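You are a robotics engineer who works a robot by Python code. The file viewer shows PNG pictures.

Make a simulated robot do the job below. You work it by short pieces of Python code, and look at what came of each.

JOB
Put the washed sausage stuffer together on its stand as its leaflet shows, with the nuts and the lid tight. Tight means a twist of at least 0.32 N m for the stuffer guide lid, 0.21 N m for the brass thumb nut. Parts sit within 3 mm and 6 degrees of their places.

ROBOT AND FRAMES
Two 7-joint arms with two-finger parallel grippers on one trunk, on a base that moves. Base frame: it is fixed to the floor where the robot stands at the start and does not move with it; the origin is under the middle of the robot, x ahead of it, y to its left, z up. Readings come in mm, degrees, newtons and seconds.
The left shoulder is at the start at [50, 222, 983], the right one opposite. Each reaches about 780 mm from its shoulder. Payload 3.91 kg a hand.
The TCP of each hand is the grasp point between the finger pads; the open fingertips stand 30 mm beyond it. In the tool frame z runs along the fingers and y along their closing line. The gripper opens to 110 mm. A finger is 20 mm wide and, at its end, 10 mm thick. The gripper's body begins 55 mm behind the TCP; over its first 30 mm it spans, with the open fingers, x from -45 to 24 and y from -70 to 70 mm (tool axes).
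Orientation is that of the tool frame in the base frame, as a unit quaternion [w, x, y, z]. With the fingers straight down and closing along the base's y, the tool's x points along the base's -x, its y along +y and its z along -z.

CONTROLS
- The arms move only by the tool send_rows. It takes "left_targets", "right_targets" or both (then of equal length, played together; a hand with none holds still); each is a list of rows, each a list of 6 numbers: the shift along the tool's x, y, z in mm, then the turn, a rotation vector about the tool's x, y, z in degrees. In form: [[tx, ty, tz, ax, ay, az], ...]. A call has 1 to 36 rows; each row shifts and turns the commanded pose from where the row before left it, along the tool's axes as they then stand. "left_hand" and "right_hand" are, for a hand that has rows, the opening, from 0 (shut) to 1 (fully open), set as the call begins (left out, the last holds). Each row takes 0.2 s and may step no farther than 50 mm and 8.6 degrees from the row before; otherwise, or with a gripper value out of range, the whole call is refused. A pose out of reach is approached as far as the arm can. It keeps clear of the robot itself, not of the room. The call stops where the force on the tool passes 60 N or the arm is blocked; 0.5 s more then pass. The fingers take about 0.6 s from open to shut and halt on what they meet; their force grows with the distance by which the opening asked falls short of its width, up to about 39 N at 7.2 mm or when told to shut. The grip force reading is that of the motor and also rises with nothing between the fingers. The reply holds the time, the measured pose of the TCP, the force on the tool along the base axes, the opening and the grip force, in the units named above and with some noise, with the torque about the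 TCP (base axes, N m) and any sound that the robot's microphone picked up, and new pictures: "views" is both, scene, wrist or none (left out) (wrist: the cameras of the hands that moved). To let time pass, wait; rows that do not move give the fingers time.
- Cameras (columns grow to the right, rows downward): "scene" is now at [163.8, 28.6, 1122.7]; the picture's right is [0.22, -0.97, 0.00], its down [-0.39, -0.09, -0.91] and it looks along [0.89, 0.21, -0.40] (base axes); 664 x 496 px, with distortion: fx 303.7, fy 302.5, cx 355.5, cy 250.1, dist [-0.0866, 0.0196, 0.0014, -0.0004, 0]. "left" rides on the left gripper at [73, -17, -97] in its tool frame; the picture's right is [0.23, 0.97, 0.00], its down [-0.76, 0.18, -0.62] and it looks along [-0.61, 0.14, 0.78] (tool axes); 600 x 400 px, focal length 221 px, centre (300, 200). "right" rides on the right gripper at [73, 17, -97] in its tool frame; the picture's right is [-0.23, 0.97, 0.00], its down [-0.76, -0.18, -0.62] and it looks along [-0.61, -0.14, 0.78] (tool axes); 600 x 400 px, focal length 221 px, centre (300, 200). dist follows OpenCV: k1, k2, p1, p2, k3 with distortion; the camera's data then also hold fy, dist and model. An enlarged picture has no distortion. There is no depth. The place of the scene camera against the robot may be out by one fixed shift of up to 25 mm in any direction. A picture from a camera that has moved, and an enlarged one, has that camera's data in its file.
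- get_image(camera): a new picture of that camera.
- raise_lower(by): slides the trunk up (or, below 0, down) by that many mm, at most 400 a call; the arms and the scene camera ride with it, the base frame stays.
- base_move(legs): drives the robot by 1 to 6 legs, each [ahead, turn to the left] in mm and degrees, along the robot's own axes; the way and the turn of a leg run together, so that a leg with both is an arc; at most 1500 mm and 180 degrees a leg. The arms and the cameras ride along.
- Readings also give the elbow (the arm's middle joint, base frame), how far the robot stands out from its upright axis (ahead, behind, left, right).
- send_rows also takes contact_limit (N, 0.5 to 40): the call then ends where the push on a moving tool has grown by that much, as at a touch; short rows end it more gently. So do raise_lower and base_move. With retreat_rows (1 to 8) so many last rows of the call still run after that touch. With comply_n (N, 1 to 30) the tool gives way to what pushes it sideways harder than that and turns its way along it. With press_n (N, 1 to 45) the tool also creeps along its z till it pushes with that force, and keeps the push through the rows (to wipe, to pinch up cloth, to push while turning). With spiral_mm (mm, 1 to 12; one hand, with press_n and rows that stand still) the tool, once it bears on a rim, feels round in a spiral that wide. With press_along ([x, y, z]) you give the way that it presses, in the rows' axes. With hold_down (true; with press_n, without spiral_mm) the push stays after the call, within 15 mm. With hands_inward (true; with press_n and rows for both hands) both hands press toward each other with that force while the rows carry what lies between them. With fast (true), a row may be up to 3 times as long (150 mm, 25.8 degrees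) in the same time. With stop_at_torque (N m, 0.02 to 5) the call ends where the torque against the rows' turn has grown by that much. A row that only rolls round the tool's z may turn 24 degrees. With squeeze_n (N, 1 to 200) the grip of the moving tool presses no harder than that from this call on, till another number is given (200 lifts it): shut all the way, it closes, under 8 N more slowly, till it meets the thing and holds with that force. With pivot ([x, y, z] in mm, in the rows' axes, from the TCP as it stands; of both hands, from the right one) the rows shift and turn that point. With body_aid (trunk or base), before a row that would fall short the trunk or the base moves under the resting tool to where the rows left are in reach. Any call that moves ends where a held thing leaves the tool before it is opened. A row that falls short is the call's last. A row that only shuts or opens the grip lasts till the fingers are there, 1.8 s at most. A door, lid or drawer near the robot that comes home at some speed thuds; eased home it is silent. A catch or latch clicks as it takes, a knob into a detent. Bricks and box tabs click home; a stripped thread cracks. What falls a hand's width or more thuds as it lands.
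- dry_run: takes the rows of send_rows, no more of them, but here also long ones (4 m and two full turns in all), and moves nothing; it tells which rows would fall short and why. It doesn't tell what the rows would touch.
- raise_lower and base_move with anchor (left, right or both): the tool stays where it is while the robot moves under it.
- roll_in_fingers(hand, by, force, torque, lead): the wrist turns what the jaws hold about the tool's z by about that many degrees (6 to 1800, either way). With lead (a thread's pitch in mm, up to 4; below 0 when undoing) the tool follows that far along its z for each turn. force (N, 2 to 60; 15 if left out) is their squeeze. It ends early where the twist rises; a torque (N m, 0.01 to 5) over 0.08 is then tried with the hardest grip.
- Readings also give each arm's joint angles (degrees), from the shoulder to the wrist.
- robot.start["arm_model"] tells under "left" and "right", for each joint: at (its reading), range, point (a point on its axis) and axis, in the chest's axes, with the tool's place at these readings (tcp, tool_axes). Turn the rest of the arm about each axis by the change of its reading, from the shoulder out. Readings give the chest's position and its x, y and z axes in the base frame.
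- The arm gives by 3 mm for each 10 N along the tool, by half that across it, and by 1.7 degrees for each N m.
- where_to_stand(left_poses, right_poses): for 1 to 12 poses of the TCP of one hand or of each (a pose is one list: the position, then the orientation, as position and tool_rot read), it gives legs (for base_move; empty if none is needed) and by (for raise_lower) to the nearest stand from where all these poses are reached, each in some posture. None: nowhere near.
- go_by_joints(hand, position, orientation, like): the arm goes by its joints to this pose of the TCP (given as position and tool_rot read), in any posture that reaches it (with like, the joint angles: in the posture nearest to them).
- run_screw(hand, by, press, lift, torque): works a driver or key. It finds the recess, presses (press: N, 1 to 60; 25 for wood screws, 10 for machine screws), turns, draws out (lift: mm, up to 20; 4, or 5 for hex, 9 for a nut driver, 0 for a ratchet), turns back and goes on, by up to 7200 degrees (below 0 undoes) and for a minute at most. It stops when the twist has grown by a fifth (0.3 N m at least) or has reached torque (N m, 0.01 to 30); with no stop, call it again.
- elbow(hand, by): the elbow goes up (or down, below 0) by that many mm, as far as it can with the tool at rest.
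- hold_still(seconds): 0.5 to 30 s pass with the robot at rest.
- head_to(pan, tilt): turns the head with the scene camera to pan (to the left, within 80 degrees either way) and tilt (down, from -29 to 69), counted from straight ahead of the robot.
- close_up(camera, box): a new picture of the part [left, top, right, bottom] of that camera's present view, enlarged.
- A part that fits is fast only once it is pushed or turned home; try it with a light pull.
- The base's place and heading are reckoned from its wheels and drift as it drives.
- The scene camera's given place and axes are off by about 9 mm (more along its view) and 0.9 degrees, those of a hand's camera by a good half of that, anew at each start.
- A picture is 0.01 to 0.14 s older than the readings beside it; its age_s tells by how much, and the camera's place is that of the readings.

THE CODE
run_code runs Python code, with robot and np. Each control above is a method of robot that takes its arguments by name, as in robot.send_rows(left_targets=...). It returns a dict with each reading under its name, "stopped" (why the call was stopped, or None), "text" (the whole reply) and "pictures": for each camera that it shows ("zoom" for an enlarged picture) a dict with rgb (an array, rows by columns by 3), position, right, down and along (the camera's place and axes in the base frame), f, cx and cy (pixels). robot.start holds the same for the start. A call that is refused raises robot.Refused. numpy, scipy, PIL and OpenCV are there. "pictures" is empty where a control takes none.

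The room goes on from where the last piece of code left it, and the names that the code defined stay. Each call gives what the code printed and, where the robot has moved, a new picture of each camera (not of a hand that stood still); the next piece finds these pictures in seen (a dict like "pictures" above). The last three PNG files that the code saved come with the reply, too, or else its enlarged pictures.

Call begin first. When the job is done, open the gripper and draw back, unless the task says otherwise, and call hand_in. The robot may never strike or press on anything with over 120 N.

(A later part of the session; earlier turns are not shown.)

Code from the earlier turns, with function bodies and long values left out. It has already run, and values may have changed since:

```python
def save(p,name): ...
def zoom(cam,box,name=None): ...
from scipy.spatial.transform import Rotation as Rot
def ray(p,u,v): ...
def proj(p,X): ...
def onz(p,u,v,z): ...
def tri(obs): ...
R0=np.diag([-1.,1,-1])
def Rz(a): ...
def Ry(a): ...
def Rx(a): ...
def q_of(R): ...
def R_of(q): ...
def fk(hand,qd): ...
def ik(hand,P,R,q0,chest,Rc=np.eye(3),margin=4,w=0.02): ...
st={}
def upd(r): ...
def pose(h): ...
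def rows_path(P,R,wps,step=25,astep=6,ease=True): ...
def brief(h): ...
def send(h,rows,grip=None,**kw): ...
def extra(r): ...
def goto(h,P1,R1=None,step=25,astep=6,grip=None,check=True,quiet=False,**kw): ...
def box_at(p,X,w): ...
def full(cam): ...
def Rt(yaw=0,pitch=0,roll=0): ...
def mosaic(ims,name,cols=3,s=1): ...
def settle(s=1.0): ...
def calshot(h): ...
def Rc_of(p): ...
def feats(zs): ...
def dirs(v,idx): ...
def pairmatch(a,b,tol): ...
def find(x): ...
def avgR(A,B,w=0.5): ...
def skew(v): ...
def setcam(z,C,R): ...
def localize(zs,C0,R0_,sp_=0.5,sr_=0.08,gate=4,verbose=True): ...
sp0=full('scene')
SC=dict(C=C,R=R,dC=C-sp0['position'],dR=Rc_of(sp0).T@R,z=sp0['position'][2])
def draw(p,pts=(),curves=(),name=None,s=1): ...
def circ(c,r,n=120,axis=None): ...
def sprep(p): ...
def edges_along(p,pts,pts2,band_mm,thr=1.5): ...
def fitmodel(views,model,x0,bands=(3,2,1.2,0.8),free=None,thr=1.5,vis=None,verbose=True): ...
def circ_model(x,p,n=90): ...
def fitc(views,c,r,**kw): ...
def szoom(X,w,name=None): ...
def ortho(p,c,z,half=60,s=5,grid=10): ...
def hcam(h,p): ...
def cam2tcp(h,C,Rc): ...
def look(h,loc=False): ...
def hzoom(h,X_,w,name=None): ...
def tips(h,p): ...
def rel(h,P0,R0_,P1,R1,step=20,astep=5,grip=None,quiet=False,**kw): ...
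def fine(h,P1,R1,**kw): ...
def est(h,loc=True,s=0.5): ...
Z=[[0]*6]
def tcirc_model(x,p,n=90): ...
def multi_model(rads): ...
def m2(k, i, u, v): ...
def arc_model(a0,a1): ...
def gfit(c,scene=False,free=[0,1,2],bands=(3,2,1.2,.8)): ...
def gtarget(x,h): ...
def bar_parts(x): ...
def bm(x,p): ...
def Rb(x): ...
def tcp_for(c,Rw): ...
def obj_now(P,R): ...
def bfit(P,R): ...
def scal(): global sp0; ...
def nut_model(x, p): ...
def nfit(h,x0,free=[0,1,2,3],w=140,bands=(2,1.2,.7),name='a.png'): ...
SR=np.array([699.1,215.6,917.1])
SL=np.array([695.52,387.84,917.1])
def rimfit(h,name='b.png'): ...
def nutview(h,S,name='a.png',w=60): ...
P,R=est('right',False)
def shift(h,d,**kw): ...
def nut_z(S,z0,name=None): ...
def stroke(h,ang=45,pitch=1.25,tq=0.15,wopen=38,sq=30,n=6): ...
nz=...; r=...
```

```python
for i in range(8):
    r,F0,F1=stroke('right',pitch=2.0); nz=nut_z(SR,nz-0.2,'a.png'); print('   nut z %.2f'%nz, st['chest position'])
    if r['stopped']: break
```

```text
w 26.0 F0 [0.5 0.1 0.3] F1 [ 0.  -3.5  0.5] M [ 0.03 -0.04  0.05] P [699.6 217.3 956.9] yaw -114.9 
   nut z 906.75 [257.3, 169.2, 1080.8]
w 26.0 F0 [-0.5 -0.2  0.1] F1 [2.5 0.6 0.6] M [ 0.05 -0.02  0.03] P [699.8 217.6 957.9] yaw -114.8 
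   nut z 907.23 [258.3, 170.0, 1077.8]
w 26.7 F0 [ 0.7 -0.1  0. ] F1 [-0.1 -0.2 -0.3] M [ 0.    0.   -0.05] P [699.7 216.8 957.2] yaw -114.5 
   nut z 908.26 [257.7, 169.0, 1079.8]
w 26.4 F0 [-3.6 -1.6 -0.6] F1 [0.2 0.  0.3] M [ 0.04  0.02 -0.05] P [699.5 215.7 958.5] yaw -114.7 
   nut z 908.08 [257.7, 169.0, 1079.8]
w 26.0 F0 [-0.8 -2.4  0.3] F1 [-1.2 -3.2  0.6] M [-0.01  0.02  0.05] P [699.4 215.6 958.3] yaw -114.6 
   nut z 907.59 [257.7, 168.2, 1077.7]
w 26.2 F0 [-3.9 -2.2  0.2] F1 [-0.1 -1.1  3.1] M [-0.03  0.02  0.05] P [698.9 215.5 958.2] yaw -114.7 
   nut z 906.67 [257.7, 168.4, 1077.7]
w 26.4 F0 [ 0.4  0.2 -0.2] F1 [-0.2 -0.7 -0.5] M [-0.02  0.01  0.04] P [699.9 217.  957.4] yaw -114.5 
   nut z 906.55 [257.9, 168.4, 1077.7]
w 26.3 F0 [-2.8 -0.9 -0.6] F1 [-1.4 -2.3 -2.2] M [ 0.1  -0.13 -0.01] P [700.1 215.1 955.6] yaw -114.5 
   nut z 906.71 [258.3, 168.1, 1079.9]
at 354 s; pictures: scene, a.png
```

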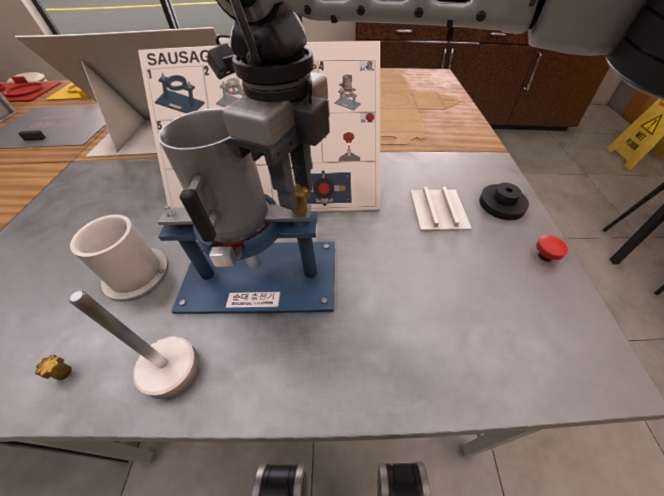

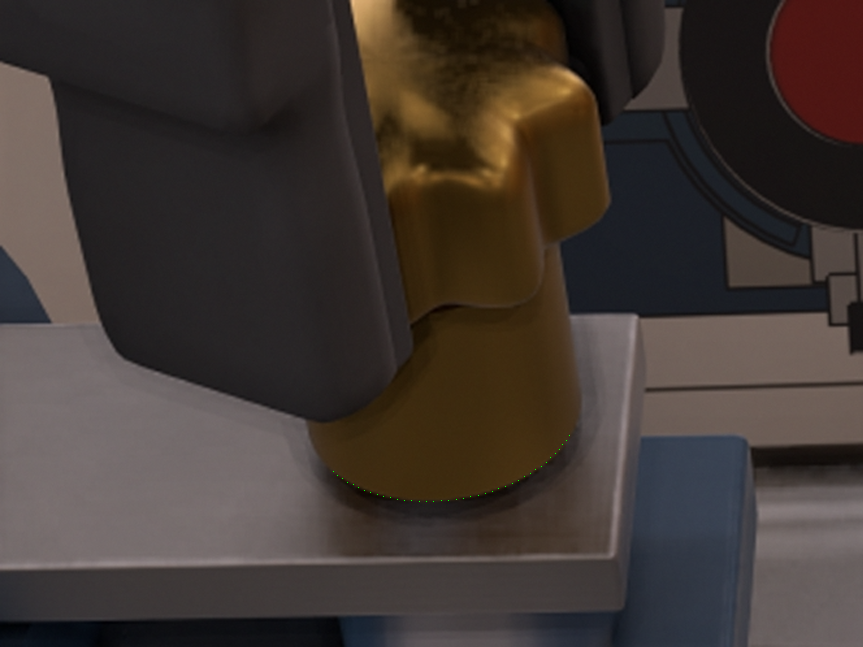

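```python
scal()
def ear_model(S):
    def m(x,p):
        t=np.linspace(-14,9,40)*(1 if S[1]>300 else -1); Rr=Rz(1.25)
        f=lambda t:np.r_[S[:2],x[1]]+np.stack([x[0]+0*t,t,0*t],1)@Rr.T
        return f(t),f(t+.1)
    return m
z=szoom([*SR[:2],915],50)
print(onz(z,400/1.3,561/1.3,903.6))
ex=fitmodel([z],ear_model(SR),[-14,903.6],free=[0],bands=(1.2,.6,.4)); EARX=ex[0]
def nut_gap(S,z0,name='a.png'):
    z=szoom([*S[:2],915],50); v=z['position']-S; a0=np.degrees(np.arctan2(v[1],v[0]))
    e_=fitmodel([z],ear_model(S),[EARX,903.6],free=[1],bands=(1.2,.6,.4),verbose=False)
    x=fitmodel([z],arc_model(a0-60,a0+60),[*S[:2],e_[1]+z0,10.3],free=[2],bands=(0.9,.6,.4),verbose=False)
    if abs(e_[1]-903.6)>0.4: SC['C']=SC['C']-[0,0,e_[1]-903.6]
    draw(z,curves=[arc_model(a0-60,a0+60)(x,z)[0],ear_model(S)(e_,z)[0]],name=name,s=1.3)
    return x[2]-e_[1]
gap=nut_gap(SR,3.5); print('gap',gap)
for i in range(8):
    r,F0,F1=stroke('right',pitch=1.25); gap=nut_gap(SR,gap-0.15); print('   gap %.2f'%gap)
    if r['stopped']: break
```

```text
loc n 104 inl 89 med mm 0.25 d [-0.04 -0.01 -0.02  0.31 -0.15  0.52]
   scene at [ 402.31  146.77 1172.01] given [ 399.3  169.2 1166.5]
[686.09 217.82 903.6 ]
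   fit [-13.13 903.6 ] n 24 inl 20 med 0.03
gap 3.5376535480386337
w 26.3 F0 [-1.5 -3.2 -0.3] F1 [ 1.9 -2.8  0.1] M [0.04 0.02 0.  ] P [700.  216.5 957.4] yaw -115.0 
   gap 3.42
w 26.1 F0 [-1.2 -0.6  0. ] F1 [-0.3  0.1 -0.4] M [-0.01  0.01 -0.03] P [699.5 215.8 957.5] yaw -114.7 
   gap 3.19
w 25.8 F0 [-0.4 -0.7  0.3] F1 [ 0.2 -0.1  0. ] M [-0.02  0.01 -0.03] P [700.3 216.3 959.4] yaw -114.9 
   gap 3.07
w 26.3 F0 [-0.4 -0.1 -0.3] F1 [-1.4 -2.6  0.2] M [0.   0.01 0.02] P [698.7 215.9 956.9] yaw -114.8 
   gap 2.34
w 26.0 F0 [-1.3  0.8 -0.7] F1 [-0.6 -1.2 -1.4] M [ 0.03 -0.02 -0.07] P [699.  217.2 956.6] yaw -115.1 
   gap 2.80
w 26.2 F0 [-2.7 -1.4 -0.3] F1 [ 3.2 -0.2 -0.9] M [0.01 0.05 0.07] P [699.8 216.5 957. ] yaw -115.0 
   gap 2.51
w 26.3 F0 [-2.3 -1.9  0.5] F1 [ 0.1 -0.5  0.6] M [ 0.   -0.02 -0.03] P [700.1 217.2 957.9] yaw -114.5 
   gap 2.47
w 26.3 F0 [-0.2 -0.1 -0.6] F1 [-0.6 -3.7 -0.5] M [-0.03 -0.02  0.01] P [699.6 216.8 957.7] yaw -114.7 
   gap 1.75
at 396 s; pictures: scene, a.png
```

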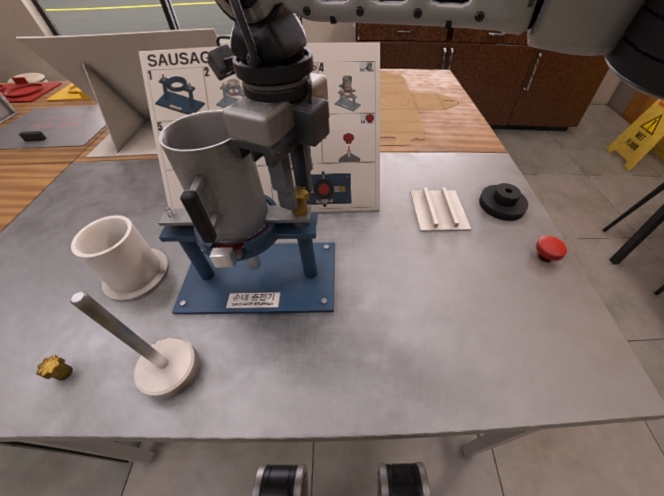

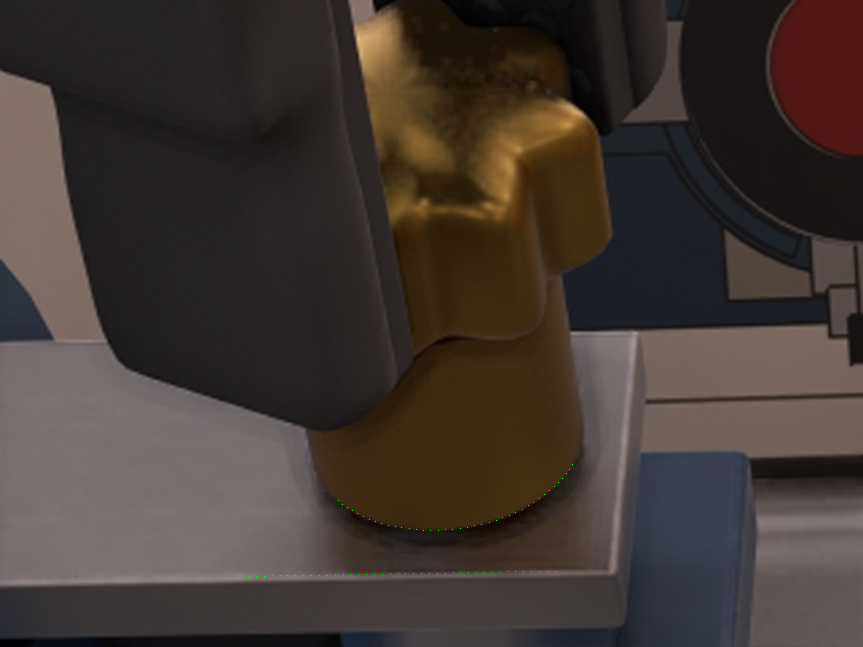

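```python
def stroke(h,ang=45,pitch=1.25,tq=0.15,wopen=38,sq=30,n=6,dv=(0,0,0),back=None):
    back=ang if back is None else back
    send(h,Z*2,grip=wopen/110)
    P,R=pose(h); d=R.T@np.array(dv,float)
    r=send(h,[[float(d[0]),float(d[1]),float(d[2]),0,0,-back/3]]+[[0,0,0,0,0,-back/3]]*2,contact_limit=8)
    if r['stopped']: brief(h); raise RuntimeError('back stroke stopped')
    send(h,Z*4,grip=0,squeeze_n=sq); F0=np.array(st[h+'_ft_force']); w=st[h+'_grip_width']
    r=send(h,[[0,0,pitch*ang/360/n,0,0,ang/n]]*n+Z*2,stop_at_torque=tq)
    P,R=pose(h); yaw=Rot.from_matrix(R@R0.T).as_euler('ZYX',degrees=True)[0]
    print('w',w,'F0',F0,'F1',np.array(st[h+'_ft_force']),'M',np.array(st[h+'_moment']),'P',P,'yaw %.1f'%yaw,r['stopped'] or '')
    for l in r['text'].split('\n'):
        if not l.startswith(('time_s','left_','right_','trunk','robot x','stands','chest','head')) and 'joints allow' not in l: print('   >>',l)
    return r,F0,np.array(st[h+'_ft_force'])
dv=np.array([-0.2,-0.3,-2.5])
for i in range(12):
    r,F0,F1=stroke('right',dv=dv,tq=0.13); gap=nut_gap(SR,gap-0.15); print('   gap %.2f'%gap)
    dv=(F0+F1)/2*0.07; dv[2]=np.clip(0.4*(903.6+gap+49-pose('right')[0][2]),-0.8,0.8)
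    if r['stopped']: break
```

```text
Traceback (most recent call last):
  File "code57", line 17, in <module>
    r,F0,F1=stroke('right',dv=dv,tq=0.13); gap=nut_gap(SR,gap-0.15); print('   gap %.2f'%gap)
            ~~~~~~^^^^^^^^^^^^^^^^^^^^^^^
  File "code57", line 6, in stroke
    r=send(h,[[float(d[0]),float(d[1]),float(d[2]),0,0,-back/3]]+[[0,0,0,0,0,-back/3]]*2,contact_limit=8)
  File "code11", line 34, in send
    return upd(robot.send_rows(**a,**kw))
               ~~~~~~~~~~~~~~~^^^^^^^^^^
Refused: row 1 steps farther than a row can; nothing moved
at 397 s; pictures: scene, right
```

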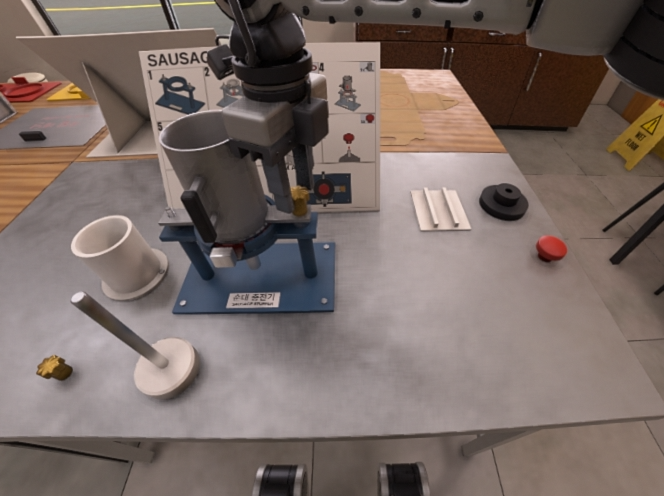

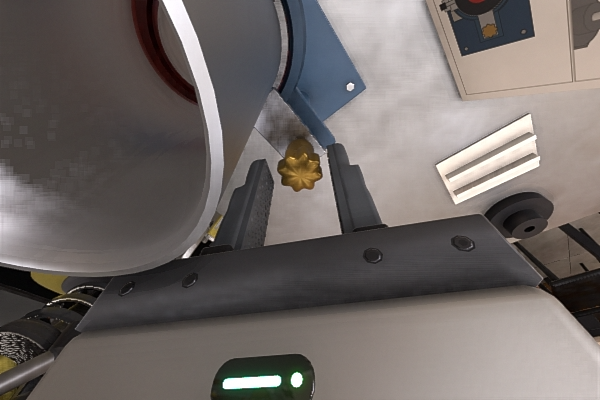

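```python
def stroke(h,ang=45,pitch=1.25,tq=0.15,wopen=38,sq=30,n=6,dv=(0,0,0),back=None):
    back=ang if back is None else back
    send(h,Z*2,grip=wopen/110)
    P,R=pose(h); d=R.T@np.array(dv,float); k=int(np.ceil(abs(back)/15.01)) or 1
    r=send(h,[[float(d[0]),float(d[1]),float(d[2]),0,0,0]]+[[0,0,0,0,0,-back/k]]*k,contact_limit=8)
    if r['stopped']: brief(h); raise RuntimeError('back stroke stopped')
    send(h,Z*4,grip=0,squeeze_n=sq); F0=np.array(st[h+'_ft_force']); w=st[h+'_grip_width']
    r=send(h,[[0,0,pitch*ang/360/n,0,0,ang/n]]*n+Z*2,stop_at_torque=tq)
    P,R=pose(h); yaw=Rot.from_matrix(R@R0.T).as_euler('ZYX',degrees=True)[0]
    print('w',w,'F0',F0,'F1',np.array(st[h+'_ft_force']),'M',np.array(st[h+'_moment']),'P',P,'yaw %.1f'%yaw,r['stopped'] or '')
    for l in r['text'].split('\n'):
        if not l.startswith(('time_s','left_','right_','trunk','robot x','stands','chest','head')) and 'joints allow' not in l: print('   >>',l)
    return r,F0,np.array(st[h+'_ft_force'])
dv=np.array([-0.2,-0.3,-2.5])
for i in range(12):
    r,F0,F1=stroke('right',dv=dv,tq=0.13); gap=nut_gap(SR,gap-0.15); print('   gap %.2f'%gap)
    dv=(F0+F1)/2*0.07; dv[2]=np.clip(0.4*(903.6+gap+49-pose('right')[0][2]),-0.8,0.8)
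    if r['stopped']: break
```

```text
w 26.1 F0 [ 0.7 -0.1 -0.5] F1 [-0.6 -0.5 -2.8] M [ 0.05 -0.03 -0.03] P [700.  215.3 955.8] yaw -114.6 
   gap 1.58
w 26.3 F0 [-0.3  0.   0.9] F1 [ 3.9  2.7 -0.7] M [-0.05  0.01  0.02] P [700.7 217.6 955.1] yaw -114.9 
   gap 1.41
w 26.5 F0 [0.1 0.4 0.3] F1 [3.6 1.9 0.4] M [-0.02  0.02  0.03] P [699.2 216.9 952.4] yaw -115.1 
   gap 1.27
w 26.5 F0 [0.2 0.5 0.1] F1 [ 0.5 -0.5 -0.5] M [0. 0. 0.] P [699.7 217.4 953.8] yaw -114.9 
   gap 1.13
w 26.5 F0 [ 0.1 -0.2 -0.7] F1 [-0.4 -1.3  0.1] M [ 0.02 -0.05 -0.04] P [699.6 217.2 953.7] yaw -114.7 
   gap 1.53
w 26.3 F0 [-1.   0.7 -0.1] F1 [-0.8 -2.3  0.4] M [ 0.05 -0.04  0.06] P [699.3 216.2 953.4] yaw -114.9 
   gap 0.87
w 26.4 F0 [ 0.9 -0.6  0.7] F1 [-0.3 -0.5  0.6] M [-0.02  0.03  0.03] P [698.9 215.8 953.3] yaw -114.8 
   gap 0.66
w 26.4 F0 [ 0.2 -0.4  0.1] F1 [3.3 0.8 2.7] M [-0.03  0.07  0.03] P [699.1 217.3 956.3] yaw -114.7 
   gap -0.09
w 26.3 F0 [ 1.1  0.3 -0.2] F1 [ 2.9  0.1 -2.6] M [0.01 0.   0.02] P [700.4 216.8 954. ] yaw -114.7 
   gap -0.06
w 26.3 F0 [ 0.1 -0.5 -0.5] F1 [-1.2 -2.9 -1.7] M [ 0.01 -0.01 -0.01] P [700.8 216.4 953.3] yaw -114.7 
   gap -0.03
w 26.1 F0 [-3.9 -2.9  1.1] F1 [ 0.5  0.  -1.9] M [0.07 0.01 0.  ] P [699.9 216.  952.7] yaw -114.7 
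   gap -0.05
w 26.1 F0 [0.6 0.2 0.4] F1 [0.1 1.3 0.2] M [ 0.    0.03 -0.12] P [698.9 216.  953.8] yaw -75.5 stopped in row 3 (right hand): the torque grew by the amount asked; the commanded pose is now the measured one
   >> stopped in row 3 (right hand): the torque grew by the amount asked; the commanded pose is now the measured one
   gap 1.16
at 464 s; pictures: scene, right, a.png
```

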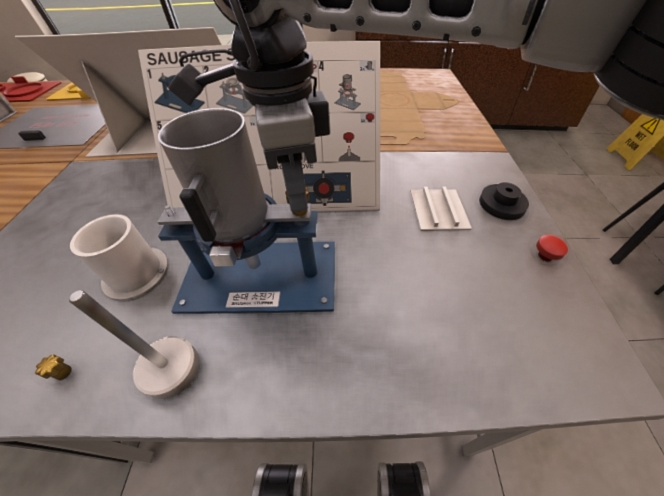

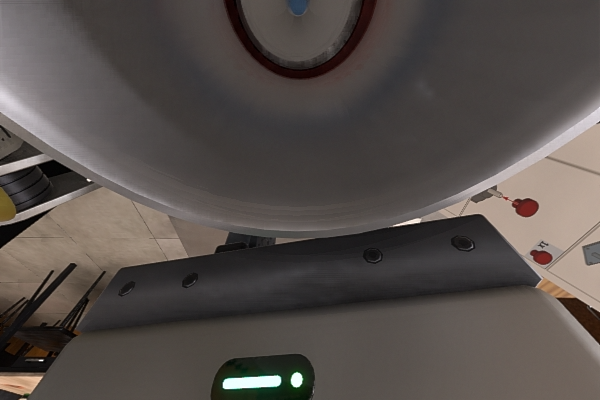

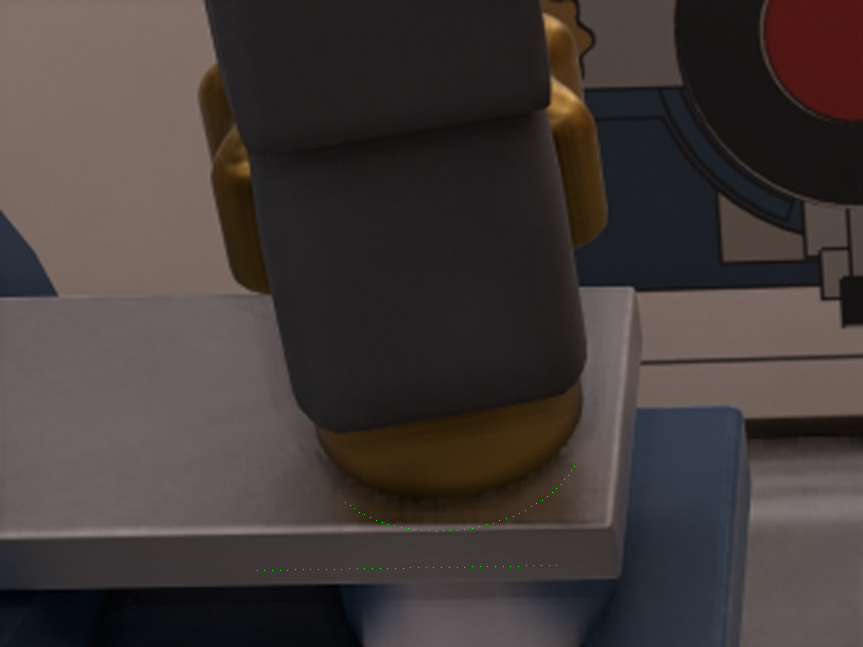

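```python
send('right',Z*3,grip=40/110); P,R=pose('right')
rel('right',P,R,P+[0,0,55],R,step=8,contact_limit=6)
goto('right',[680,60,1030],Rt(-70)); goto('right',[640,-60,1030],Rt(-30))
SC['C']=np.array([402.2,146.9,1172.]); scal(); spc=setcam(sp0,SC['C'],SC['R'])
szoom([698,302,940],200,'b.png')
NL=onz(spc,52,364,790); print(NL)
goto('left',[560,600,1000],Rt(0),grip=40/110); print(st['left_joint angles'])
goto('left',[560,570,920],Rt(0)); est('left',False); NV=[hzoom('left',NL,130)]
goto('left',[520,570,880],Rt(0)); est('left',False); NV.append(hzoom('left',NL,130)); NV.append(szoom(NL,60))
mosaic([ortho(p,NL,790,25,10,5) for p in NV],'a.png',3)
print(st['left_joint angles'])
```

```text
right P [ 700.1  215.8 1009.2] yaw,pitch,roll [-75.46  -0.16  -0.02] F [ 0.5  0.5 -0.3] M [ 0.    0.02 -0.03] w 40.3 gf 0.0 stop: None
   >> right joints allow a turn about the tool's z of: [240.0, -130.0]
right P [ 679.3   59.5 1029.6] yaw,pitch,roll [-70.05  -0.09   0.07] F [ 0.5 -0.2  0.5] M [0.01 0.03 0.  ] w 40.3 gf 0.1 stop: None
   >> right joints allow a turn about the tool's z of: [270.0, -80.0]
right P [ 640.5  -59.5 1029.4] yaw,pitch,roll [-29.91   0.36   0.02] F [-0.5 -0.1 -0.6] M [ 0.01  0.04 -0.03] w 40.3 gf 0.1 stop: None
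   loc n 203 inl 169 med mm 0.23 d [ 0.06  0.05  0.02 -0.28  0.41 -0.96]
   scene at [ 401.92  147.31 1171.04] given [ 399.1  169.4 1166. ]
[532.11 544.78 790.  ]
   >> left joints allow a turn about the tool's z of: [190.0, -140.0]
left P [ 560.   598.7 1001. ] yaw,pitch,roll [-0.23 -0.11  0.23] F [ 0.1 -0.3 -0.2] M [-0.02  0.03 -0.04] w 40.3 gf 0.1 stop: None
[-18.9, 84.8, 44.7, 116.1, 96.8, -115.1, 24.2]
   >> left joints allow a turn about the tool's z of: [200.0, -140.0]
left P [560.7 569.9 919.3] yaw,pitch,roll [ 0.   -0.11  0.  ] F [-0.1  0.1  0.3] M [-0.01  0.01  0.01] w 40.3 gf 0.1 stop: None
   est left [560.61 569.94 919.33] [ 0.06 -0.09 -0.11] F [ 0.4 -0.6  0.3]
   >> left joints allow a turn about the tool's z of: [190.0, -140.0]
left P [520.7 573.1 880.8] yaw,pitch,roll [ 0.   -0.11 -0.11] F [ 0.1 -0.1  0. ] M [-0.01 -0.04  0.  ] w 40.3 gf 0.0 stop: None
   est left [520.   571.35 880.47] [ 0.08 -0.06 -0.17] F [-0.3 -0.2 -0.4]
[-37.6, 69.2, 46.2, 131.1, 81.9, -105.6, 26.0]
at 478 s; pictures: scene, right, left, b.png, a.png
```

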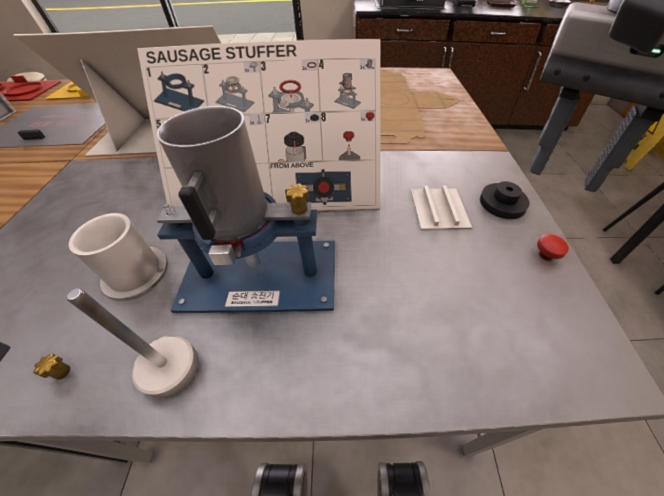

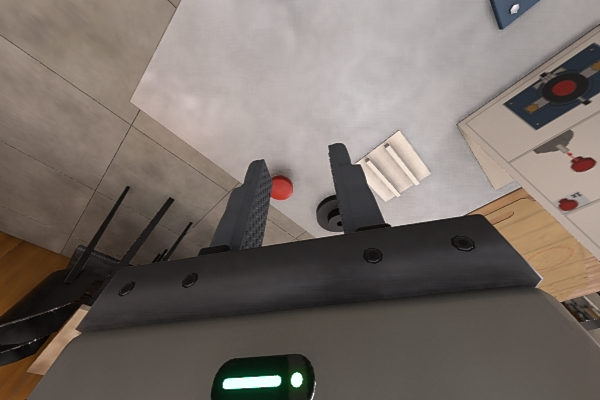

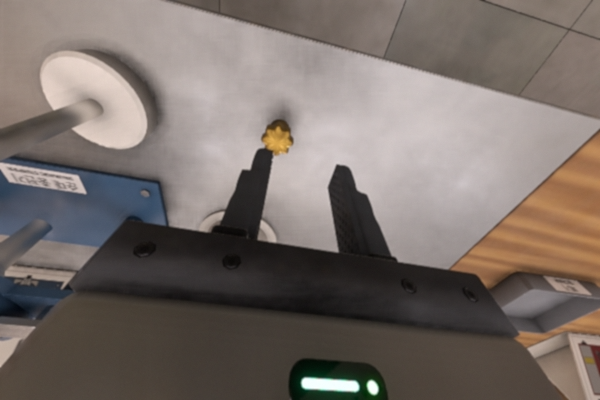

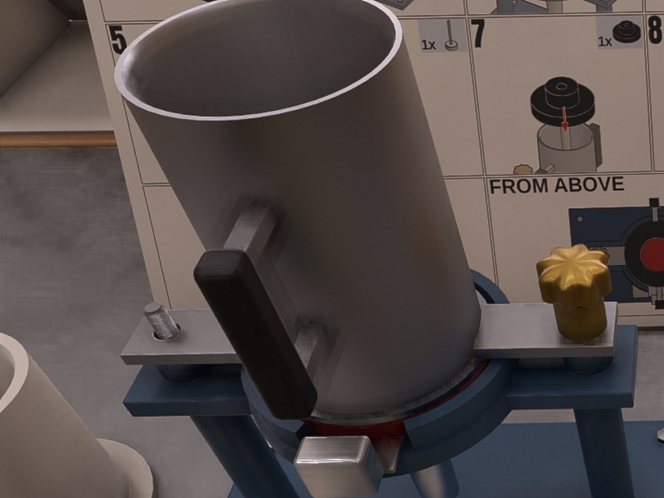

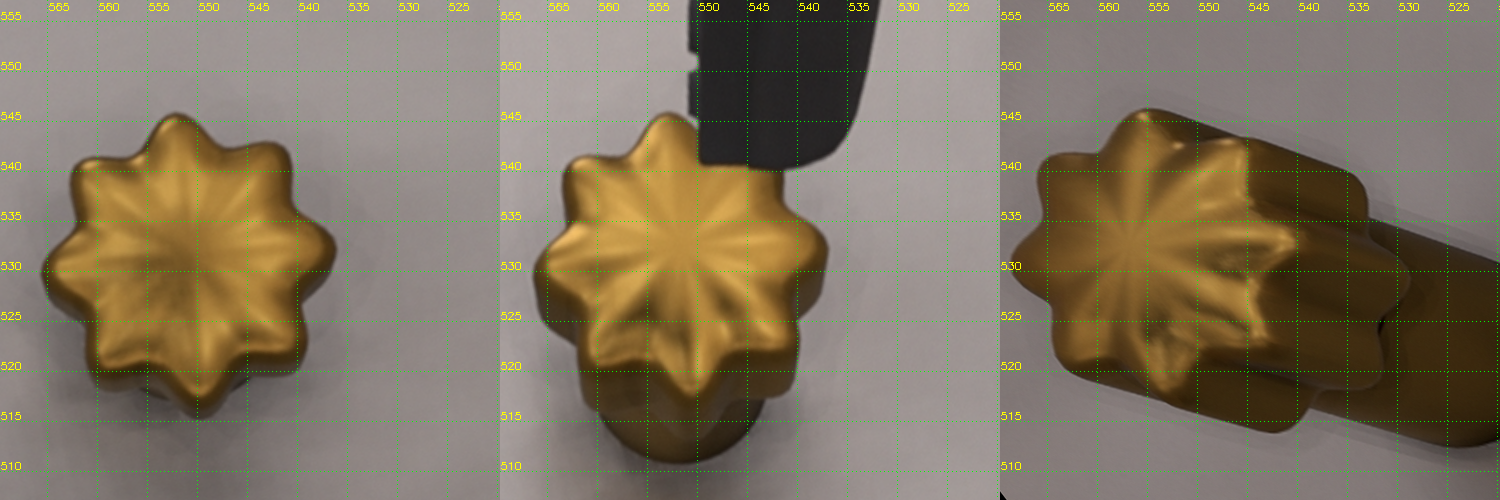

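```python
xn=fitmodel(NV[:2],nut_model,[531,551.3,760.5,4.5,29.65,0,0],free=[0,1,2,3],bands=(1.5,1,.6))
Rg=Rt(xn[3]+22.5)
fine('left',xn[:3]+[0,0,72],Rg,step=10); P,R=est('left',False); xn=nfit('left',xn)
fine('left',xn[:3]+[0,0,48.5],Rg,step=4,contact_limit=4); P,R=est('left',False); xn=nfit('left',xn)
d=R.T@(xn[:3]-P); print(d)
send('left',[[d[0],d[1],d[2]-48.3,0,0,0]]+Z); P,R=est('left',False); xn=nfit('left',xn); print(R.T@(xn[:3]-P))
```

```text
fit [530.82 551.07 760.5    4.91  29.65   0.     0.  ] n 157 inl 116 med 0.13
left P [530.2 549.9 832.8] yaw,pitch,roll [27.55  0.28  0.3 ] F [ 0.3  0.  -0.6] M [-0.01 -0.01 -0.02] w 40.3 gf 0.1 stop: None
   est left [530.45 550.25 832.57] [27.46  0.18  0.21] F [0.1 0.2 0.5]
   fit [531.48 550.62 761.84   5.73  29.65   0.     0.  ] n 100 inl 99 med 0.08
left P [530.7 551.1 809.9] yaw,pitch,roll [27.41 -0.25  0.06] F [ 0.5 -0.2  0.2] M [-0.01  0.   -0.01] w 40.3 gf 0.2 stop: None
   est left [530.83 551.65 810.36] [27.41 -0.19  0.05] F [-0.1 -0.7  1. ]
   fit [530.29 551.13 761.52   6.    29.65   0.     0.  ] n 100 inl 90 med 0.11
[ 0.88 -0.25 48.84]
   est left [530.18 550.23 808.72] [27.49 -0.16  0.03] F [-0.6  0.3 -0.5]
   fit [530.49 550.55 761.36   4.88  29.65   0.     0.  ] n 100 inl 91 med 0.08
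[-0.29  0.12 47.36]
at 484 s; pictures: scene, left, a.png
```

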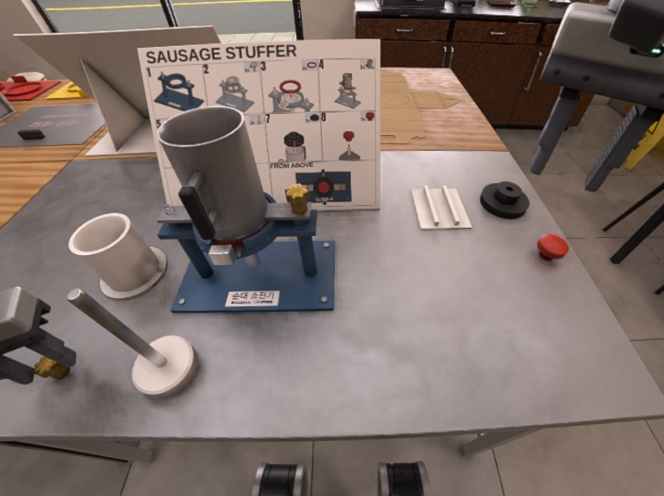

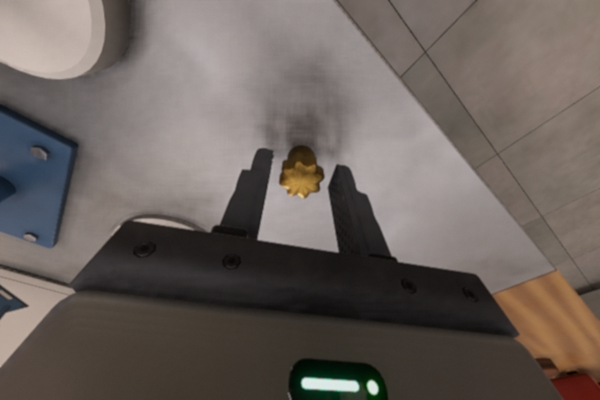

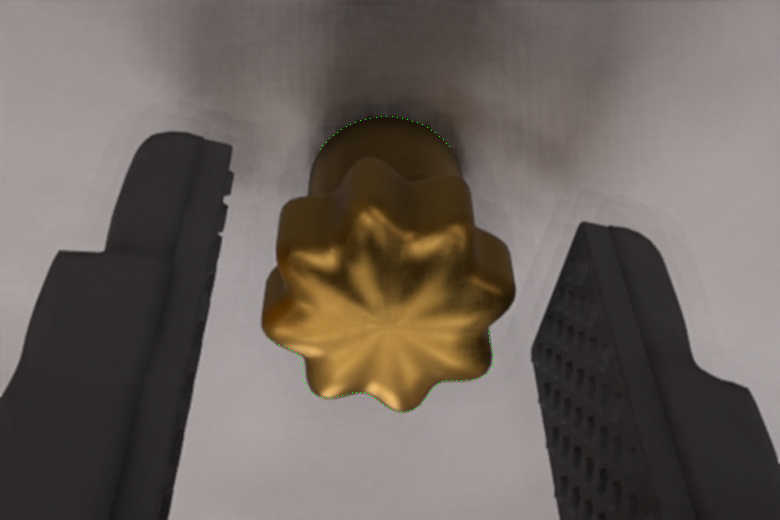

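```python
send('left',Z*4,grip=0,squeeze_n=8); brief('left')
send('left',Z*3,grip=0,squeeze_n=30); brief('left')
rel('left',P,R,P+[0,0,30],R,step=6); P,R=est('left',False)
xn=nfit('left',np.r_[P+R@[0,0,47.6],xn[3:]]); print(R.T@(xn[:3]-P))
goto('left',[580,580,960],Rt(27)); goto('left',[680,520,1020],Rt(60)); print(st['left_joint angles'])
P,R=pose('left')
for yw in (113.7,108,100):
    print(yw,robot.dry_run(left_targets=rows_path(P,R,[(np.r_[SL[:2],1010],Rt(yw)),(np.r_[SL[:2],952],Rt(yw)),(np.r_[SL[:2],952],Rt(yw-45))],30,12,False))['text'])
```

```text
left P [531.2 549.8 809.4] yaw,pitch,roll [27.41 -0.25  0.06] F [0.4 0.1 0.5] M [-0.02 -0.02 -0.04] w 26.6 gf 6.0 stop: None
left P [531.2 549.8 809.4] yaw,pitch,roll [27.41 -0.25  0.06] F [-0.2  0.   0.2] M [ 0.03 -0.03 -0.01] w 26.4 gf 25.8 stop: None
left P [530.6 550.9 839.6] yaw,pitch,roll [27.41 -0.25  0.06] F [-0.1 -0.5 -1.4] M [ 0.    0.01 -0.01] w 26.4 gf 25.5 stop: None
   est left [530.62 551.47 839.3 ] [27.35 -0.17 -0.05] F [ 0.   0.3 -0.1]
   fit [531.07 552.12 791.29   5.66  29.65   0.     0.  ] n 99 inl 86 med 0.07
[-0.56  0.41 48.01]
   >> left joints allow a turn about the tool's z of: [220.0, -110.0]
left P [581.  579.3 959.9] yaw,pitch,roll [26.82 -0.08 -0.14] F [ 0.1  0.6 -1.1] M [0.02 0.03 0.  ] w 26.4 gf 26.3 stop: None
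   >> left joints allow a turn about the tool's z of: [260.0, -100.0]
left P [ 680.5  520.1 1019.8] yaw,pitch,roll [60.26  0.16 -0.04] F [-0.5  0.4 -1.5] M [-0.01  0.    0.04] w 26.4 gf 25.9 stop: None
[-35.9, 121.6, 42.0, 97.7, 115.4, -88.2, 87.6]
113.7 every row is in reach
108 every row is in reach
100 every row is in reach
at 493 s; pictures: scene, left, a.png
```

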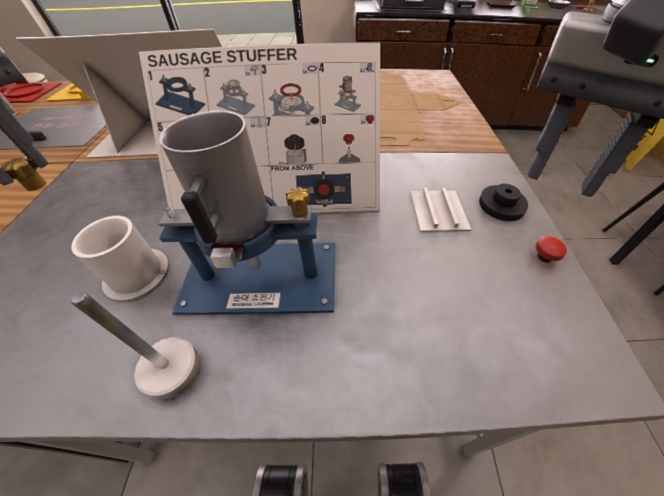

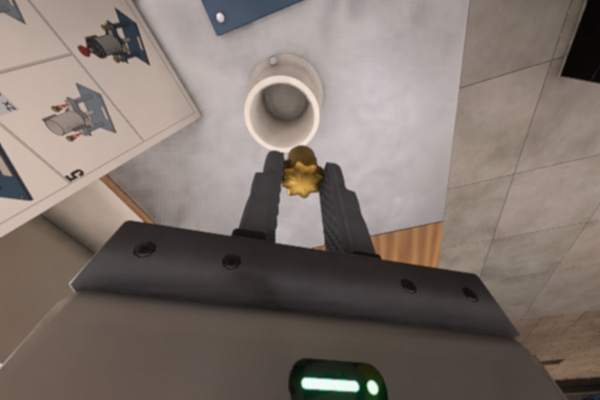

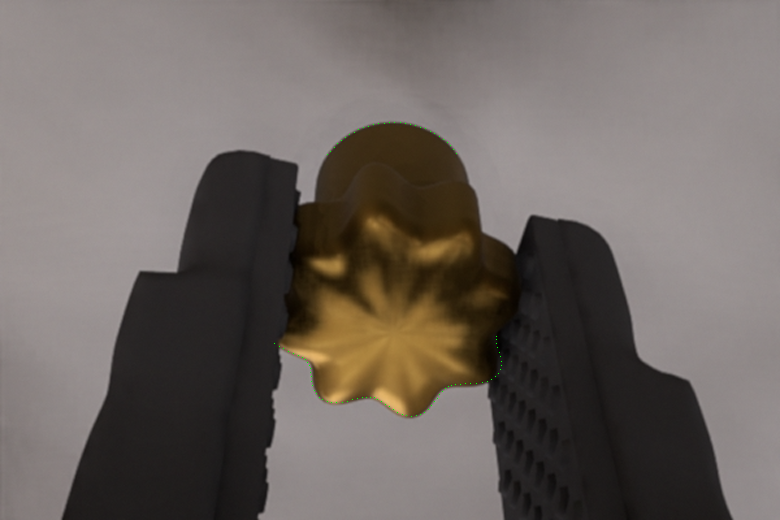

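```python
noff=np.array([-0.45,0.3,47.9]); Rn=Rt(113)
goto('left',[695,450,1015],Rn)
goto('left',np.r_[SL[:2],1005],Rn,step=10,contact_limit=6); P,R=est('left'); print(st['left_joint angles'])
fine('left',SL+[0,0,8]-Rn@noff,Rn,step=6,contact_limit=4); P,R=est('left'); scal()
print('rim err',rimfit('left')); z=nutview('left',SL)
z=hzoom('left',SL,160); draw(z,curves=[circ(P+R@noff,10.3),circ(SL,3),circ([*SL[:2],903.6],5.2)],name='c.png')
```

```text
>> left joints allow a turn about the tool's z of: [320.0, -30.0]
left P [ 693.3  452.1 1013.9] yaw,pitch,roll [112.84  -0.06   0.32] F [-0.9  0.4 -0.3] M [-0.04 -0.05  0.  ] w 26.4 gf 25.7 stop: None
   >> left joints allow a turn about the tool's z of: [330.0, -20.0]
left P [ 696.3  385.9 1004.3] yaw,pitch,roll [113.    -0.1    0.06] F [-0.5 -0.4 -0.6] M [-0.02 -0.01 -0.02] w 26.4 gf 25.6 stop: None
   loc n 20 inl 16 med mm 0.29 d [-0.04 -0.03 -0.05  0.07  0.44  0.12]
   est left [ 696.21  386.6  1005.47] [113.09  -0.04  -0.07] F [ 0.  -0.6 -0.6]
[-42.4, 141.1, 46.2, 100.6, 123.8, -76.4, 156.3]
left P [695.5 388.4 971.5] yaw,pitch,roll [113.    -0.1    0.06] F [ 0.1 -0.9 -0.3] M [-0.02  0.05 -0.02] w 26.4 gf 25.8 stop: None
   loc n 21 inl 17 med mm 0.32 d [-0.04 -0.05 -0.07  0.17  0.59  0.23]
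   est left [696.15 388.65 971.52] [113.07  -0.1   -0.12] F [-0.8  0.6 -1.3]
   loc n 215 inl 180 med mm 0.22 d [ 0.02  0.01  0.   -0.13  0.13  3.62]
   scene at [ 401.79  147.44 1174.66] given [ 399.2  169.4 1169.8]
   fit [ 697.62  301.65 1024.34    0.      0.  ] n 65 inl 64 med 0.08
   fit [ 697.51  301.73 1024.18    0.      0.  ] n 62 inl 60 med 0.05
rim err [ 0.26 -0.32  0.28]
nut base - stud [0.23 1.22 6.52]
at 501 s; pictures: scene, left, b.png, a.png, c.png
```

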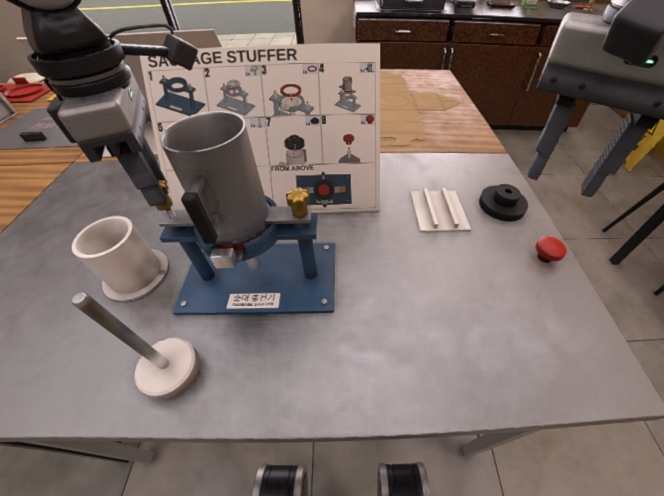

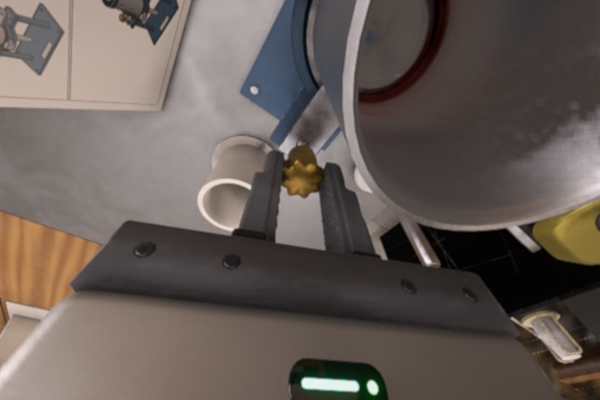

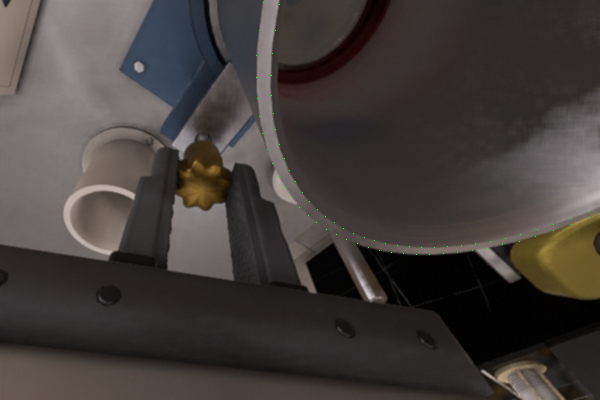

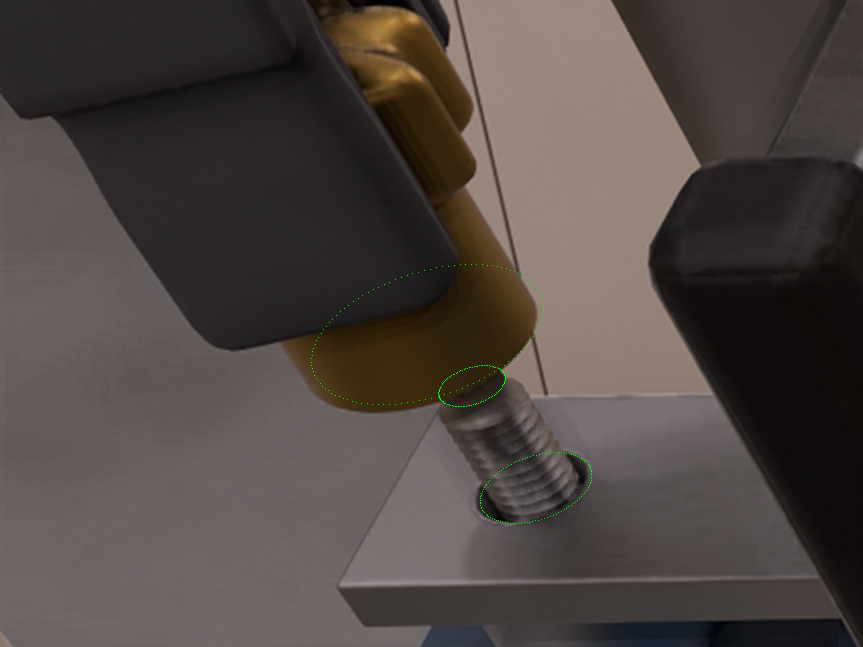

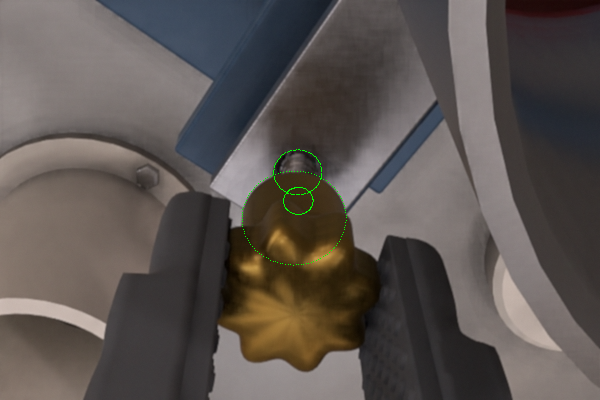

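```python
rel('left',P,R,P+[0,-1.45,-4],R,step=2,contact_limit=3); P,R=est('left')
e_=rimfit('left'); print('rim err',e_); z=nutview('left',SL,'c.png')
d=P+R@noff-SL-e_; print(d)
if np.linalg.norm(d[:2])>0.35: rel('left',P,R,P-[d[0],d[1],0],R,step=2,contact_limit=3)
rel('left',P,R,P+[0,0,-13],R,step=0.8,contact_limit=4); P,R=est('left')
print('rim err',rimfit('left')); z=nutview('left',SL)
```

```text
left P [696.7 385.6 969.7] yaw,pitch,roll [113.   0.   0.] F [-0.2 -0.2 -0.7] M [-0.02  0.   -0.01] w 26.4 gf 26.4 stop: None
   loc n 18 inl 14 med mm 0.30 d [-0.06  0.01 -0.05 -0.19  0.54  0.01]
   est left [696.51 386.83 968.67] [113.08  -0.13  -0.03] F [-0.5  0.6 -1.4]
   fit [ 697.89  301.47 1025.07    0.      0.  ] n 63 inl 58 med 0.08
   fit [ 697.85  301.51 1025.      0.      0.  ] n 62 inl 56 med 0.07
rim err [ 0.6  -0.54  1.1 ]
nut base - stud [ 0.51 -0.6   3.67]
[-0.09 -0.06  2.57]
   >> stopped in row 19 (left hand): the force on the tool changed by as much as was asked; the commanded pose now lies on the row's line, as far along as the tool got
left P [695.5 385.1 957.9] yaw,pitch,roll [113.    -0.16  -0.03] F [ 0.1  1.  -0.1] M [ 0.03 -0.04 -0.01] w 26.4 gf 25.7 stop: stopped in row 19 (left hand): the force on the tool changed by as much as was asked; the commanded pose now lies on the row's line, as far along as the tool got
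   loc n 20 inl 15 med mm 0.29 d [-0.06 -0.04 -0.07  0.09  0.68  0.21]
   est left [696.05 386.35 958.19] [113.07  -0.17  -0.17] F [0.3 0.7 0.8]
   fit [ 697.19  301.41 1024.89    0.      0.  ] n 51 inl 49 med 0.04
   fit [ 697.12  301.46 1024.8     0.      0.  ] n 47 inl 44 med 0.05
rim err [-0.13 -0.59  0.9 ]
nut base - stud [ 0.15 -1.01 -6.81]
at 508 s; pictures: scene, left, c.png, b.png, a.png
```

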